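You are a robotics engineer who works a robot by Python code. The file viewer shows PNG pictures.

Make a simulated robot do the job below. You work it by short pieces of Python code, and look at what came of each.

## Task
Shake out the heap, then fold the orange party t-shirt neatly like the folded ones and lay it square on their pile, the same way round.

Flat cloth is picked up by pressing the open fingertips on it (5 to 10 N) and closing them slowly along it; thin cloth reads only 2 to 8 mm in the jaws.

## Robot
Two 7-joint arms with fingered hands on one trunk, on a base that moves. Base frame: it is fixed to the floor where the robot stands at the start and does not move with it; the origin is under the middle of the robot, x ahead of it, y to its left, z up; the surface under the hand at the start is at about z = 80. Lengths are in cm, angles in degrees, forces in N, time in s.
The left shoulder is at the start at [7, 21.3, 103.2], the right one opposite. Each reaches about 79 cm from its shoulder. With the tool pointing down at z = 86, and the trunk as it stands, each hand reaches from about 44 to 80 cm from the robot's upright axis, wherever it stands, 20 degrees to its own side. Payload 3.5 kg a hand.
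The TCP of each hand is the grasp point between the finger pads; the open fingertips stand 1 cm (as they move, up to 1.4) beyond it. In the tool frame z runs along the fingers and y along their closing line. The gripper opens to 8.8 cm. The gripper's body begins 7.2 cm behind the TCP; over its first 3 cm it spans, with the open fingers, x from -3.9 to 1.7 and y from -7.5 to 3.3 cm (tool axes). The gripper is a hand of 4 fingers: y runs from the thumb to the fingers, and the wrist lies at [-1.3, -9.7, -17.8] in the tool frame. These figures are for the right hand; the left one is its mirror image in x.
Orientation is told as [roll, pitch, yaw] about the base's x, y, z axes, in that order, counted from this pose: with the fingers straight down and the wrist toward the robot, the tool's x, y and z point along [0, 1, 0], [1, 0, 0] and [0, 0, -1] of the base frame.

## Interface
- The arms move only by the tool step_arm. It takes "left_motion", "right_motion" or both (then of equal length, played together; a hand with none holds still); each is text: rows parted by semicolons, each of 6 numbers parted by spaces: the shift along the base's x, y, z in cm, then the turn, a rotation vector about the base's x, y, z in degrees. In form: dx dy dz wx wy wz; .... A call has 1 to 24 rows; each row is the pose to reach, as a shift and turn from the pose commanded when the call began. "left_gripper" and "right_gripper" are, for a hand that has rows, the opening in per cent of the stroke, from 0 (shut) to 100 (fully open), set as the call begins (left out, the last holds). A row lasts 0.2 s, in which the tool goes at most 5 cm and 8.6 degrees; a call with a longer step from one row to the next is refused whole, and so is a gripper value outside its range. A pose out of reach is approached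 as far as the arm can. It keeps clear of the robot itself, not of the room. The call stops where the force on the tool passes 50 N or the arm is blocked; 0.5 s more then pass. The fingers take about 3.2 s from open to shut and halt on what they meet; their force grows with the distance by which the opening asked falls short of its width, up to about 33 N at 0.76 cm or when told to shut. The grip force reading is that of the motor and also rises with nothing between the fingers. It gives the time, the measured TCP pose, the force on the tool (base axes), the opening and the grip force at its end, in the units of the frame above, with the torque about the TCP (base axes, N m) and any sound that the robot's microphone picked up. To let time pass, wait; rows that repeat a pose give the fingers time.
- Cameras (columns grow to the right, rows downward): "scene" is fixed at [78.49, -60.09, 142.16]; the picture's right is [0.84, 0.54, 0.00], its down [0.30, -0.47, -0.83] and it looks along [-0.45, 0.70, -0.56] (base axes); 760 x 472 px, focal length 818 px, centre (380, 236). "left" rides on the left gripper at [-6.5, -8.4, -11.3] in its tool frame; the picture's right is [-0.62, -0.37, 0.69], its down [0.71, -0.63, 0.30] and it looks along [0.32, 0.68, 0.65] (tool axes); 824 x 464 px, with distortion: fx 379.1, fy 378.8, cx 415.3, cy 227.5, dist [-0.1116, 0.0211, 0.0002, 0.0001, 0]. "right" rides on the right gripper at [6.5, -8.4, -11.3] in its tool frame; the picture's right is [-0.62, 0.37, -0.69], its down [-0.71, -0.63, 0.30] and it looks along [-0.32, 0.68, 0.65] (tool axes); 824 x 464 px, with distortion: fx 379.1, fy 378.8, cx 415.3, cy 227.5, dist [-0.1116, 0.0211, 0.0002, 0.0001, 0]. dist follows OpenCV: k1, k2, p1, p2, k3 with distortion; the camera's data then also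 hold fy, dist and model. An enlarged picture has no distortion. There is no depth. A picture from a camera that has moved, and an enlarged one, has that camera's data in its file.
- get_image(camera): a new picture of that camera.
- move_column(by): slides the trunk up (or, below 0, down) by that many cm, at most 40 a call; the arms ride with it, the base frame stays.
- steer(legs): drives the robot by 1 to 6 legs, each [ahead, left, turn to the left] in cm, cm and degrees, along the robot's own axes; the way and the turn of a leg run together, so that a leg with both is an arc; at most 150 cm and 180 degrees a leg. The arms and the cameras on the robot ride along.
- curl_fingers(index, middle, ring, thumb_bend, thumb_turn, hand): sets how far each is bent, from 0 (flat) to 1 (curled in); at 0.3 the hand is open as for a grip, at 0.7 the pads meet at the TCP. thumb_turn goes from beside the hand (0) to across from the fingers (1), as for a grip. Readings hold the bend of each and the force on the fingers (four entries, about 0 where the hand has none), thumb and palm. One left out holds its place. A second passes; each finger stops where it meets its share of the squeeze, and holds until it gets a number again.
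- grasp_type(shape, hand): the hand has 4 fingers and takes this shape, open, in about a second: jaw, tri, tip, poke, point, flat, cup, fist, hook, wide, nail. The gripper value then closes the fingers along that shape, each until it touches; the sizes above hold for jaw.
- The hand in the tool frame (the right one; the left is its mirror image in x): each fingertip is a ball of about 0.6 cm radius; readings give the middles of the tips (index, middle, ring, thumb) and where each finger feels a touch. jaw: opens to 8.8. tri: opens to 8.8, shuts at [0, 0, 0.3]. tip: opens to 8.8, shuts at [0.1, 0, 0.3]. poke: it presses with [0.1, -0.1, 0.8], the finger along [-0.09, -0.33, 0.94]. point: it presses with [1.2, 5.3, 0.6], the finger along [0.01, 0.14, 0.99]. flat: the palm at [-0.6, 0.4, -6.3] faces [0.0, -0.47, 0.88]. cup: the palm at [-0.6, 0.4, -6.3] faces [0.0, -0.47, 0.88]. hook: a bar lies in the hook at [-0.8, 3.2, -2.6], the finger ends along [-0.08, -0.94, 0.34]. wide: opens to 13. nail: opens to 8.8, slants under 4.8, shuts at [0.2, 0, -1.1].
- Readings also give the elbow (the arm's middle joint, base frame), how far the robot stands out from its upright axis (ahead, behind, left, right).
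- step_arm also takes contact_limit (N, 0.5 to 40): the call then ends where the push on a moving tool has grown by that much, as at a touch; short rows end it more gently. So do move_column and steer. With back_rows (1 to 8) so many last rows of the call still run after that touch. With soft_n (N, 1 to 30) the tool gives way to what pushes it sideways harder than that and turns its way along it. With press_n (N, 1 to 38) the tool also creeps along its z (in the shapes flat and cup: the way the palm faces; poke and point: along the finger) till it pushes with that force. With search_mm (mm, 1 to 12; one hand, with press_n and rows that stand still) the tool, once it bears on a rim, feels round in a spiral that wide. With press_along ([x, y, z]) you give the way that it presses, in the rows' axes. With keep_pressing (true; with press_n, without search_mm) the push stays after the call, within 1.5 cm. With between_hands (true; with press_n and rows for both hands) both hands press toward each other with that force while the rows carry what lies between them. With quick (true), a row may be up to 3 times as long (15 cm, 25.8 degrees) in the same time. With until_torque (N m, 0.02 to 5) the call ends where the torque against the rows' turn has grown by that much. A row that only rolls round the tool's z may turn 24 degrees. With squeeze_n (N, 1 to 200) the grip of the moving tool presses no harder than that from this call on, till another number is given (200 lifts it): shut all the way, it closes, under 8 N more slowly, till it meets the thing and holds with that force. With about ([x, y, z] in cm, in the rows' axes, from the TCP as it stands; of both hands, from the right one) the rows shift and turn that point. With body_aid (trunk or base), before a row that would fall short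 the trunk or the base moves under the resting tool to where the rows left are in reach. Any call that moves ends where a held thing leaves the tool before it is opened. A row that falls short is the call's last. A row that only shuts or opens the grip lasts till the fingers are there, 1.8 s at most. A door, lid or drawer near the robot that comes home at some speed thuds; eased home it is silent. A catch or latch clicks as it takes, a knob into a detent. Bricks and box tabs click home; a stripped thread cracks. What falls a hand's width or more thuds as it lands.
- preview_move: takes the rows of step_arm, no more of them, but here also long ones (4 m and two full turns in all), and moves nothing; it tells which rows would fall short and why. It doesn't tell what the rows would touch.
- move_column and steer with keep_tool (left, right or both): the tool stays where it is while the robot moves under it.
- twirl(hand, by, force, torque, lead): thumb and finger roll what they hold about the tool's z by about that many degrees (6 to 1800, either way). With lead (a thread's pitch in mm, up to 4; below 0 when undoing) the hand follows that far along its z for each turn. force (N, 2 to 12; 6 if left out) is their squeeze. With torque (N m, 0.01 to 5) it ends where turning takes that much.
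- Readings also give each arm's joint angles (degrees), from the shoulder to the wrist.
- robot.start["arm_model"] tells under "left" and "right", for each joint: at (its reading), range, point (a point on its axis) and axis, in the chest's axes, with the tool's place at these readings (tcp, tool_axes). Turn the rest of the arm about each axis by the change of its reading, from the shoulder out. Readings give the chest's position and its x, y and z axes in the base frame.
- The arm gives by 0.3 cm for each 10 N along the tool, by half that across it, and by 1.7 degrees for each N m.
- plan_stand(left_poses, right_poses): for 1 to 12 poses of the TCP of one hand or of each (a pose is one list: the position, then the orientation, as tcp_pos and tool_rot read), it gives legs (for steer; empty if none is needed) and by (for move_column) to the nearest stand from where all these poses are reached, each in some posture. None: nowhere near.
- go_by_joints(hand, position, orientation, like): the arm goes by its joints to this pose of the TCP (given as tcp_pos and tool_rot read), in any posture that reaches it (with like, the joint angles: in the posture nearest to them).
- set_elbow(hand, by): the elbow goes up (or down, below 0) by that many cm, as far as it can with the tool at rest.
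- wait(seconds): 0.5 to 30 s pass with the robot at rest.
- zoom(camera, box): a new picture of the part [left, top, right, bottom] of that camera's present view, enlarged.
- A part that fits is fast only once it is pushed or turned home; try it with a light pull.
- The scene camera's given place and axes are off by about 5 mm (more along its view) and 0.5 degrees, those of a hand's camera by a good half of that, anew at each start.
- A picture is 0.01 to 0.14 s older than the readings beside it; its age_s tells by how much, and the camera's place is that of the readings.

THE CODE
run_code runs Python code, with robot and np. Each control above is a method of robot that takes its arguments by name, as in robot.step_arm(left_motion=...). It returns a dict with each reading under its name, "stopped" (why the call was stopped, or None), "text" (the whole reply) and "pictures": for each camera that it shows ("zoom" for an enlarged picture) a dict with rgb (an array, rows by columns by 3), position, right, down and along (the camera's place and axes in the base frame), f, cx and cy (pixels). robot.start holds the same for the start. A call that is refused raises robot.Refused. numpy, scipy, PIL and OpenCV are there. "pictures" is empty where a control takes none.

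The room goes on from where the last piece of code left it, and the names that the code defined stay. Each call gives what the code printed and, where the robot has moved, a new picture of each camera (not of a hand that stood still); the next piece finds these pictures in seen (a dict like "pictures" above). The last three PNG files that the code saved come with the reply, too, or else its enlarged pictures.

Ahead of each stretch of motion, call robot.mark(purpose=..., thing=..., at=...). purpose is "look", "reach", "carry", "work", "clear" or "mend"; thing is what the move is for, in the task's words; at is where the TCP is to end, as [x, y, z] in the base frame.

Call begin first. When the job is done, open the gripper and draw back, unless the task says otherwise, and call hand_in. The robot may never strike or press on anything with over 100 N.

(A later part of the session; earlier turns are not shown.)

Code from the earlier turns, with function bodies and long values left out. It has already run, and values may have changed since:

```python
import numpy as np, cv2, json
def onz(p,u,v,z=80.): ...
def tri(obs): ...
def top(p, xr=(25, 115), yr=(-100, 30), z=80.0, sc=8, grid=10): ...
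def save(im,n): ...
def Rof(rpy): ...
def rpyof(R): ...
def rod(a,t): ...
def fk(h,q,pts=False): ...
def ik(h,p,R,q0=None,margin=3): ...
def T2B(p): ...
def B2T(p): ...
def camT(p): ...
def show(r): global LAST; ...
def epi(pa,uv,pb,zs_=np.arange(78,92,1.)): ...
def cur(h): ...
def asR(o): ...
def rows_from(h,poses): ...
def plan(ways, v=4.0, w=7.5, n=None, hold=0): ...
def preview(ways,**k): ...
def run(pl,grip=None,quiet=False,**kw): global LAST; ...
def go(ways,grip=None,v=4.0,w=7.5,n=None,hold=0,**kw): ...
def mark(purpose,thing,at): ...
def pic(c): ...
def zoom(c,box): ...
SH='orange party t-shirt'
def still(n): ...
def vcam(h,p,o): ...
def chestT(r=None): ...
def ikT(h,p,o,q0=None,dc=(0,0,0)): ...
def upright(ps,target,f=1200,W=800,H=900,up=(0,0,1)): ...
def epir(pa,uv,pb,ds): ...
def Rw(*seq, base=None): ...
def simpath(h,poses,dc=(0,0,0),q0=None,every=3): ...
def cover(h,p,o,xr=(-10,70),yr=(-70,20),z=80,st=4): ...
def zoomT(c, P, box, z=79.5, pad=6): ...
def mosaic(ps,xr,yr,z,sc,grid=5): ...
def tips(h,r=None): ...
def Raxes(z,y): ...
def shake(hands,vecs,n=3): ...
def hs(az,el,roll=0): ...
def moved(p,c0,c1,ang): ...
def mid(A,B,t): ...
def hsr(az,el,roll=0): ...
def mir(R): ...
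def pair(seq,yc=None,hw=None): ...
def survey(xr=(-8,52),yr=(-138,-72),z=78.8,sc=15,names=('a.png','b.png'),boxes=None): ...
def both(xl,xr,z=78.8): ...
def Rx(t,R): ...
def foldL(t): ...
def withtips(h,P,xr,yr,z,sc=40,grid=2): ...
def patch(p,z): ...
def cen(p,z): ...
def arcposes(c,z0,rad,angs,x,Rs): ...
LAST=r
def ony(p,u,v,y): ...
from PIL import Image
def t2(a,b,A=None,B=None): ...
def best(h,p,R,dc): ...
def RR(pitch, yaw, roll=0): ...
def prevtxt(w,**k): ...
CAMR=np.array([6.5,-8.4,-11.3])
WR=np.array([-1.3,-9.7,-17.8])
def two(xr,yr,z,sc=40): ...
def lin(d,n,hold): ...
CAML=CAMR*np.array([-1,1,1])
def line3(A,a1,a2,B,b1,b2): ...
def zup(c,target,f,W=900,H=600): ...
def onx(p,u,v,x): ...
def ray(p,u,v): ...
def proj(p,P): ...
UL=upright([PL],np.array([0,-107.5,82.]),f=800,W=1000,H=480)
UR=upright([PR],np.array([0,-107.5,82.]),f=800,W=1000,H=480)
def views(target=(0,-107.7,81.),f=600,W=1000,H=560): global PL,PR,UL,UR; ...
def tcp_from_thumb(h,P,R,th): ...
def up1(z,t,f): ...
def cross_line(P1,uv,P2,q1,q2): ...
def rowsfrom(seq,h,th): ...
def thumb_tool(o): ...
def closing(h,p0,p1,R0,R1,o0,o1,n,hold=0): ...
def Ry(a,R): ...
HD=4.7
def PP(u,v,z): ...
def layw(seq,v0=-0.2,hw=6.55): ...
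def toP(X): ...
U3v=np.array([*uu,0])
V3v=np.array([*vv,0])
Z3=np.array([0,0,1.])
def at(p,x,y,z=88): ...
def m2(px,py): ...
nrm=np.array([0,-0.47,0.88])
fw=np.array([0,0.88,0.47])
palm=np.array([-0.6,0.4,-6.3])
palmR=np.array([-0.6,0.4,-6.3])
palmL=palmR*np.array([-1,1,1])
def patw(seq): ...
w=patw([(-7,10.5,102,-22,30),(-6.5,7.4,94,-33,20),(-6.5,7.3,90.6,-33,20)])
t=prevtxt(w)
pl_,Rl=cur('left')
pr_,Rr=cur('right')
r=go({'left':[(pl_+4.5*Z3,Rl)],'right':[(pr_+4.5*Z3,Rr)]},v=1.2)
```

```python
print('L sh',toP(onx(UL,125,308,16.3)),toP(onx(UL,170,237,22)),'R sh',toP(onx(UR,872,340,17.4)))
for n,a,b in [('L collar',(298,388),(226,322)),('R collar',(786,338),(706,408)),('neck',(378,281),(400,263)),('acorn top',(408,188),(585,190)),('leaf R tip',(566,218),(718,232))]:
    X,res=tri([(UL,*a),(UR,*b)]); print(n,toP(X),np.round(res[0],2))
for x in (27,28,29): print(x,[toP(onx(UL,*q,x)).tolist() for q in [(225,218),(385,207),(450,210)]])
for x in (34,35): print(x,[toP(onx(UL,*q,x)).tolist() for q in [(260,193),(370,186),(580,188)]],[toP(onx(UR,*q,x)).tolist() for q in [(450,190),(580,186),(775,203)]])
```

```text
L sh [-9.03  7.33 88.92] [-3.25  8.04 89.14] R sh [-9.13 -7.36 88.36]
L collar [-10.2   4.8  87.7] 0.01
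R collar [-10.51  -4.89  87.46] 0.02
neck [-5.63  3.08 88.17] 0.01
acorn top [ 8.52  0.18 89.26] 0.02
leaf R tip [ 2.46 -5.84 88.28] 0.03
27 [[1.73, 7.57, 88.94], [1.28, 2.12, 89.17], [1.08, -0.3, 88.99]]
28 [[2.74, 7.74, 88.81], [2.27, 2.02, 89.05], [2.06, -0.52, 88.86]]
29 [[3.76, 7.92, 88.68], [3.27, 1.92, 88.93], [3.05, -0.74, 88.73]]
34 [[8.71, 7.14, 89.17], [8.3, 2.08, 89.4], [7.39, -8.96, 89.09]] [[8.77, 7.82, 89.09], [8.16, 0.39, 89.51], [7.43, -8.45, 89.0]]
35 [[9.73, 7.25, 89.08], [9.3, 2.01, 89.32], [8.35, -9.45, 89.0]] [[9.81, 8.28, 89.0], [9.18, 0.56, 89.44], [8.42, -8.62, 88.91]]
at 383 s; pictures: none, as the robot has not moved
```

```python
w=patw([(-2,7.3,93.8,-27,20),(0.9,7.3,92.6,-23,20),(0.9,7.3,90.6,-23,20)])
t=prevtxt(w); print(t)
assert 'every row' in t
for h in w: print(h,toP(w[h][-1][0]+w[h][-1][1]@(CAMR if h=='right' else CAML)),[toP(w[h][-1][0]+w[h][-1][1]@np.array(x)).tolist() for x in LAST[h+'_fingertips']])
mark('work',SH,patw([(0.9,7.3,89.8,-23,20)])['right'][0][0])
r=go(w,v=2.2,quiet=True)
r=robot.step_arm(left_motion=still(8),right_motion=still(8),press_n=6,press_along=[0,0,-1]); show(r)
print([toP(x).tolist() for x in tips('left')]); print([toP(x).tolist() for x in tips('right')])
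print(toP(cur('left')[0]+cur('left')[1]@CAML),toP(cur('right')[0]+cur('right')[1]@CAMR))
```

```text
4 rows: every row is in reach
left [-10.98   4.07  91.61] [[8.64, 2.77, 89.52], [10.08, 4.25, 89.55], [10.0, 6.29, 89.56], [4.17, 1.89, 90.09]]
right [-10.98  -4.07  91.91] [[8.6, -2.76, 89.92], [10.11, -4.28, 89.82], [9.88, -6.31, 89.9], [4.04, -1.9, 90.32]]
["left joints allow a turn about the tool's z of: [100.0, -120.0]", "right joints allow a turn about the tool's z of: [90.0, -120.0]"]
t 387.1 stopped None
left T [ 28.08 -45.95  82.79] rot [  0.  -23.4 -15.2] F [0.7, -0.6, 2.0] w 0.0 gf 0.2 ff [0.1, 0.0, 0.0, 0.1, 0.0, 0.0] q [86.8, 24.0, 69.8, 84.7, 14.0, 34.1, -69.0] elb [ -5. -21. 108.]
right T [ 29.01 -57.93  82.83] rot [ -0.3 -23.4  24.8] F [-0.4, 1.0, 2.2] w 8.05 gf 0.1 ff [0.0, 0.0, 0.0, 0.1, 0.0, 0.0] q [78.9, 38.4, 81.6, 91.5, 14.5, 34.4, -80.8] elb [ -1. -89. 105.]
base T [-36.27 -55.45] 6.2 chest z 110.4
[[8.54, 2.81, 87.9], [10.07, 4.3, 87.9], [9.95, 6.44, 87.94], [4.16, 1.93, 88.41]]
[[8.52, -2.7, 87.99], [10.03, -4.21, 87.91], [9.8, -6.24, 88.0], [3.96, -1.83, 88.36]]
[-11.     4.09  89.82] [-11.07  -3.99  89.83]
at 387 s; pictures: scene, right, left
```

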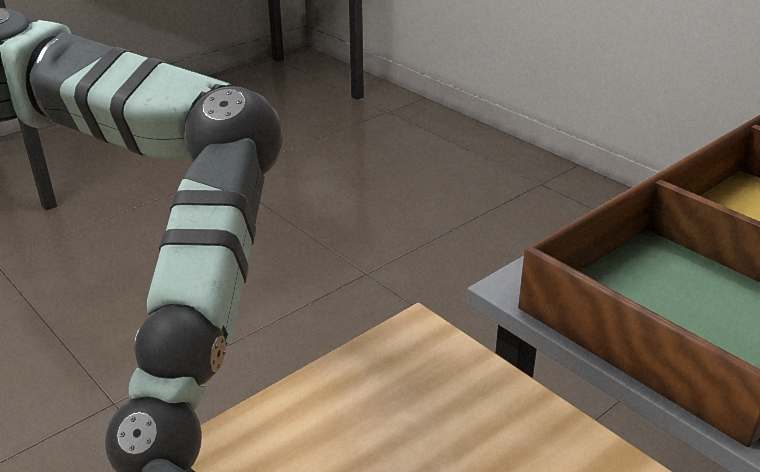

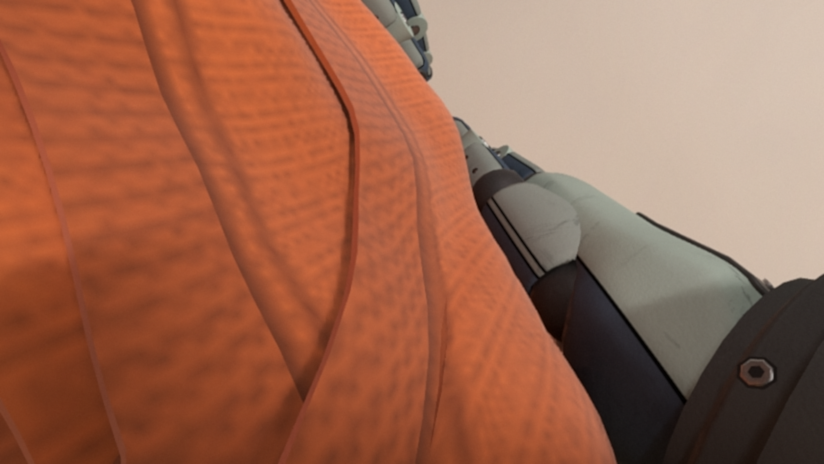

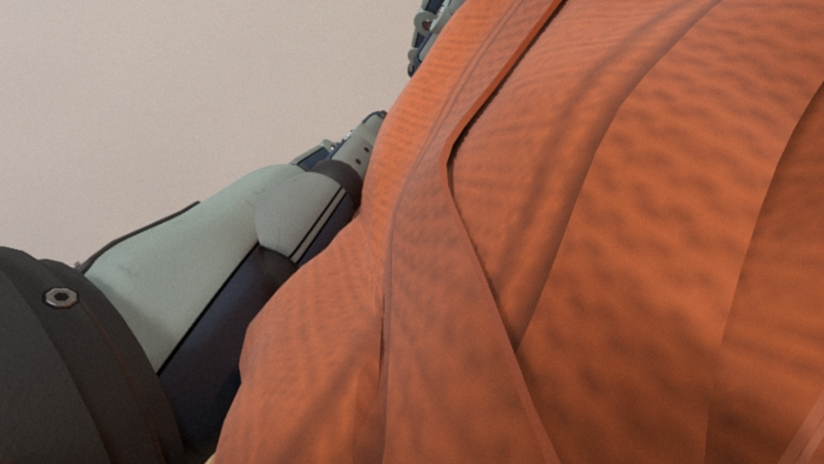

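```python
mark('clear',SH,(15,-72,108))
pl_,Rl=cur('left'); pr_,Rr=cur('right')
w={'left':[(pl_+3*Z3,Rl),(pl_+9*Z3-2*U3v+1.5*V3v,Rl),((15,-35,108),Rw(('z',5),base=mir(RR(-6,45,0))))],
   'right':[(pr_+3*Z3,Rr),(pr_+9*Z3-2*U3v-1.5*V3v,Rr),((17.5,-70.5,108),Rw(('z',5),base=RR(-6,45,0)))]}
t=prevtxt(w); print(t)
assert 'every row' in t
r=go(w,v=3)
survey(xr=(8,42),yr=(-67,-38),z=88,sc=26)
```

```text
10 rows: every row is in reach
t 391.3 stopped None
left T [ 14.99 -34.97 107.91] rot [ -0.2  -5.9 -39.7] F [0.1, -0.4, 0.3] w 0.0 gf 0.1 ff [0.0, 0.0, 0.1, 0.1, 0.0, 0.0] q [123.7, 46.9, 83.6, 97.3, 60.6, -18.3, -73.1] elb [-15. -12. 122.]
right T [ 17.53 -70.5  107.88] rot [ 0.3 -5.7 49.7] F [0.0, 0.4, 0.0] w 8.05 gf 0.1 ff [0.0, 0.0, 0.0, 0.1, 0.1, 0.0] q [118.9, 56.8, 93.6, 98.3, 70.8, -17.8, -80.6] elb [ -8. -97. 119.]
base T [-36.27 -55.45] 6.2 chest z 110.3
["left joints allow a turn about the tool's z of: [120.0, -130.0]", "right joints allow a turn about the tool's z of: [140.0, -200.0]"]
at 391 s; pictures: scene, right, left, a.png, b.png
```

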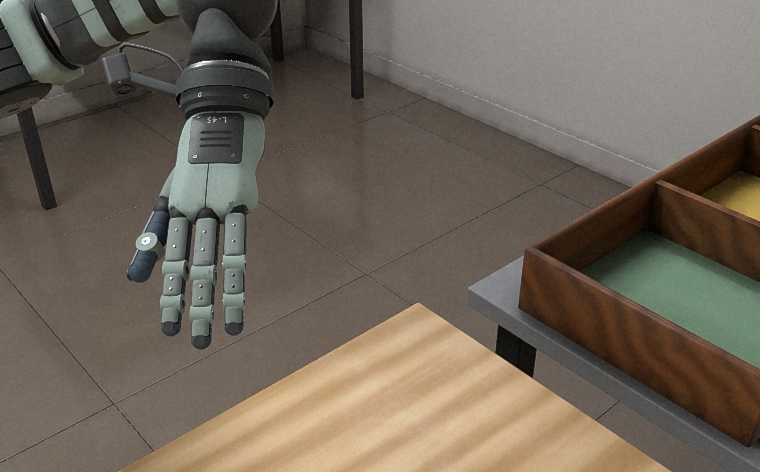

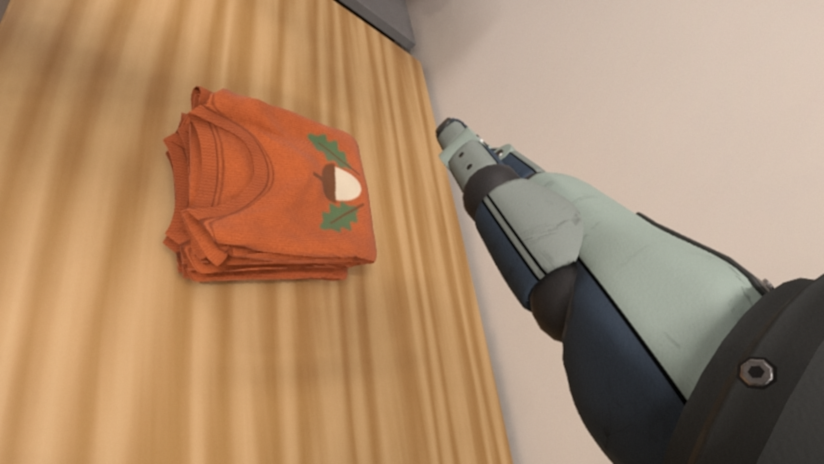

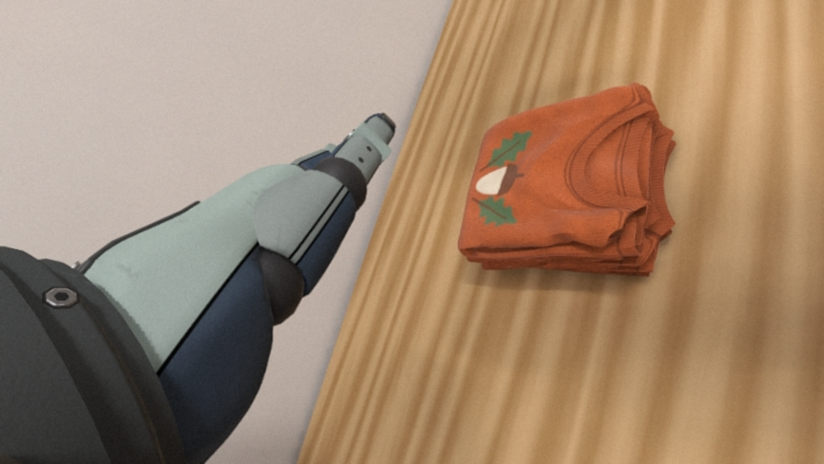

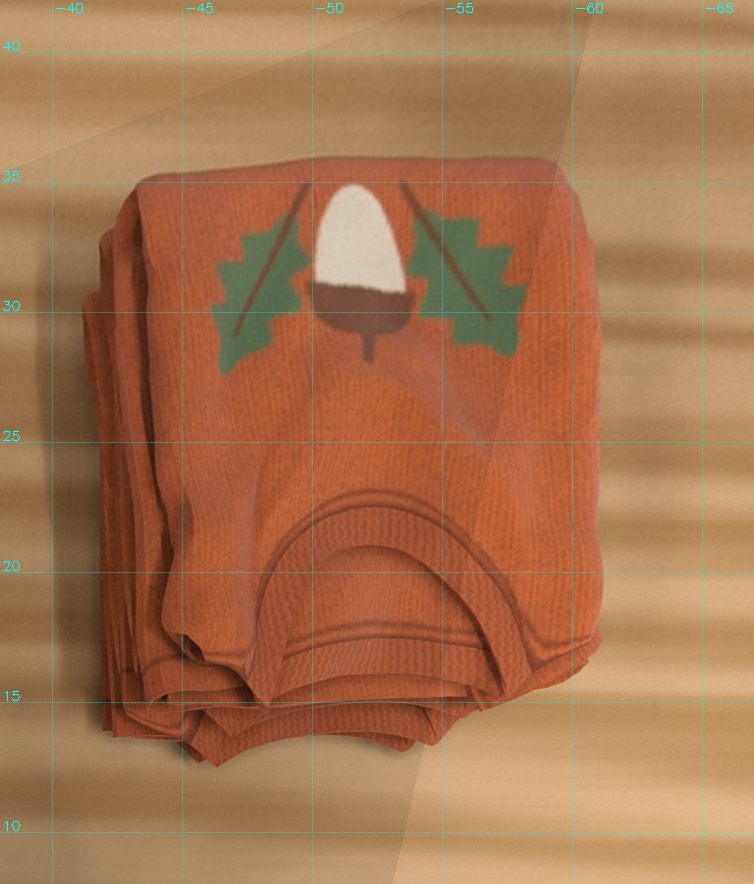

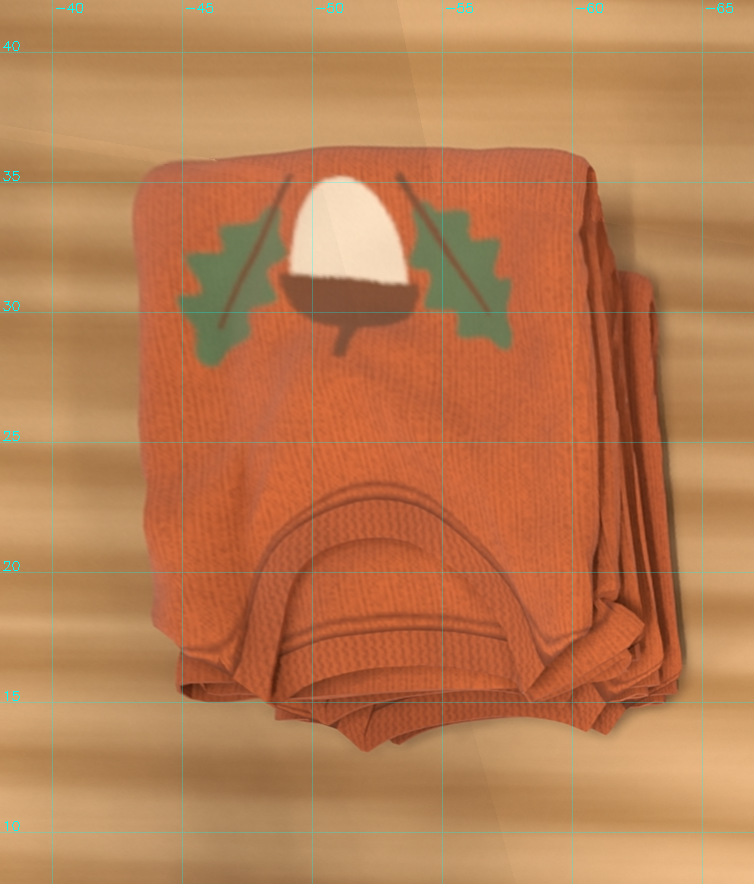

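```python
zl=camT(robot.zoom(camera='left',box=[440,70,700,295])['pictures']['zoom']); zr=camT(robot.zoom(camera='right',box=[140,70,400,300])['pictures']['zoom'])
Image.fromarray(zl['rgb']).save('a.png'); Image.fromarray(zr['rgb']).save('b.png')
feats={'stem tip':((369,360),(339,355)),'leaf stem L':((307,184),(290,175)),'leaf stem R':((402,183),(399,174)),'leaf tip L':((223,375),(210,366)),'leaf tip R':((515,355),(510,348)),'collar L':((268,704),(274,698)),'collar R':((508,696),(530,693)),'neck':((375,491),(378,484))}
for n,(a,b) in feats.items():
    X,res=tri([at(zl,*m2(*a)),at(zr,*m2(*b))]); print(n,toP(X),np.round(res[0],2))
mark('clear',SH,cur('right')[0])
robot.grasp_type(shape='jaw',hand='left'); r=robot.grasp_type(shape='jaw',hand='right'); show(r)
```

```text
stem tip [ 1.74  0.34 88.84] 0.11
leaf stem L [ 8.92  1.87 88.47] 0.14
leaf stem R [ 9.03 -2.01 88.08] 0.13
leaf tip L [ 2.07  5.58 88.33] 0.15
leaf tip R [ 2.01 -5.72 88.15] 0.11
collar L [-10.45   4.66  87.8 ] 0.1
collar R [-10.83  -4.99  87.34] 0.03
neck [-2.6 -0.1 87.9] 0.11
t 393.3 stopped None
left T [ 15.04 -35.01 107.89] rot [ -0.2  -5.9 -39.7] F [0.1, -0.4, 0.5] w 8.5 gf 0.2 ff [0.0, 0.0, 0.1, 0.0, 0.0, 0.0] q [123.7, 46.8, 83.6, 97.3, 60.6, -18.2, -73.0] elb [-15. -12. 122.]
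right T [ 17.56 -70.47 107.84] rot [ 0.3 -5.7 49.6] F [0.0, 0.5, -0.1] w 8.4 gf 0.0 ff [0.1, 0.0, 0.1, 0.0, 0.1, 0.1] q [118.8, 56.8, 93.6, 98.3, 70.8, -17.8, -80.5] elb [ -8. -97. 119.]
base T [-36.27 -55.45] 6.2 chest z 110.3
at 393 s; pictures: scene, right, left, a.png, b.png
```

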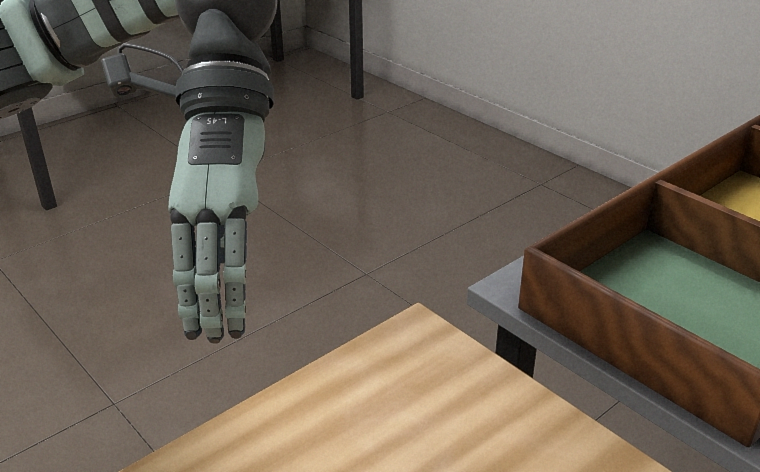

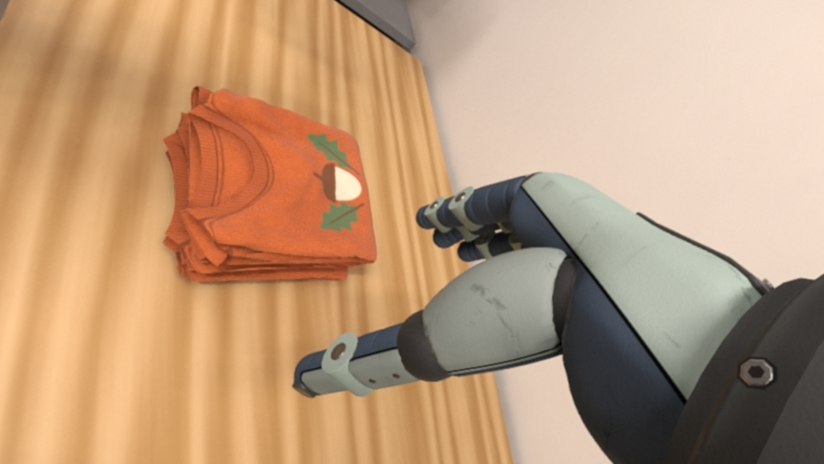

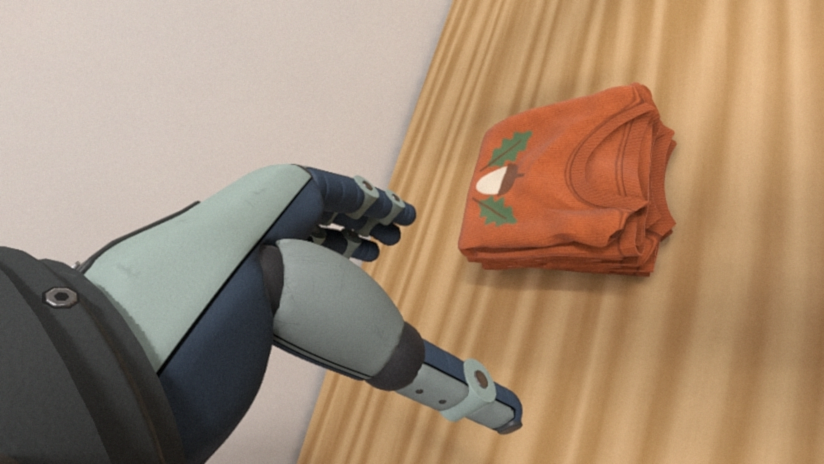

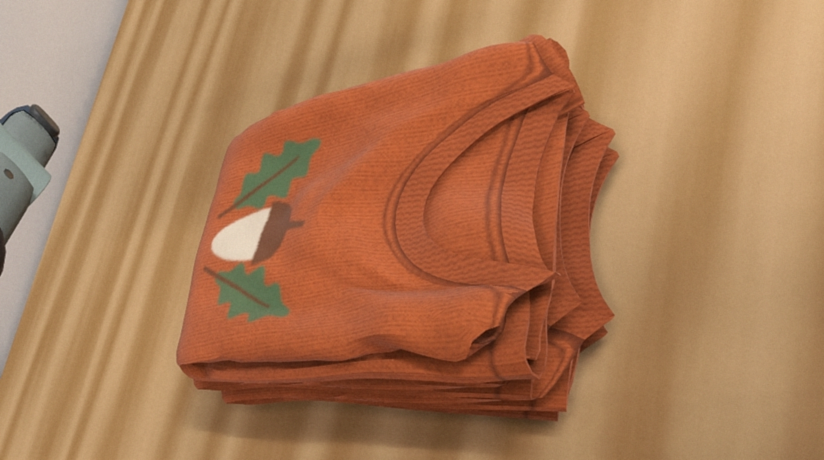

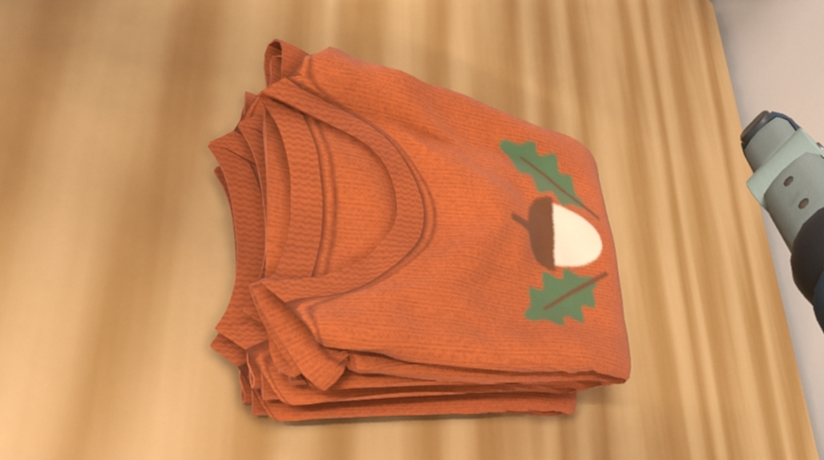

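Request:
hand_in()

```text
Handed in.
```

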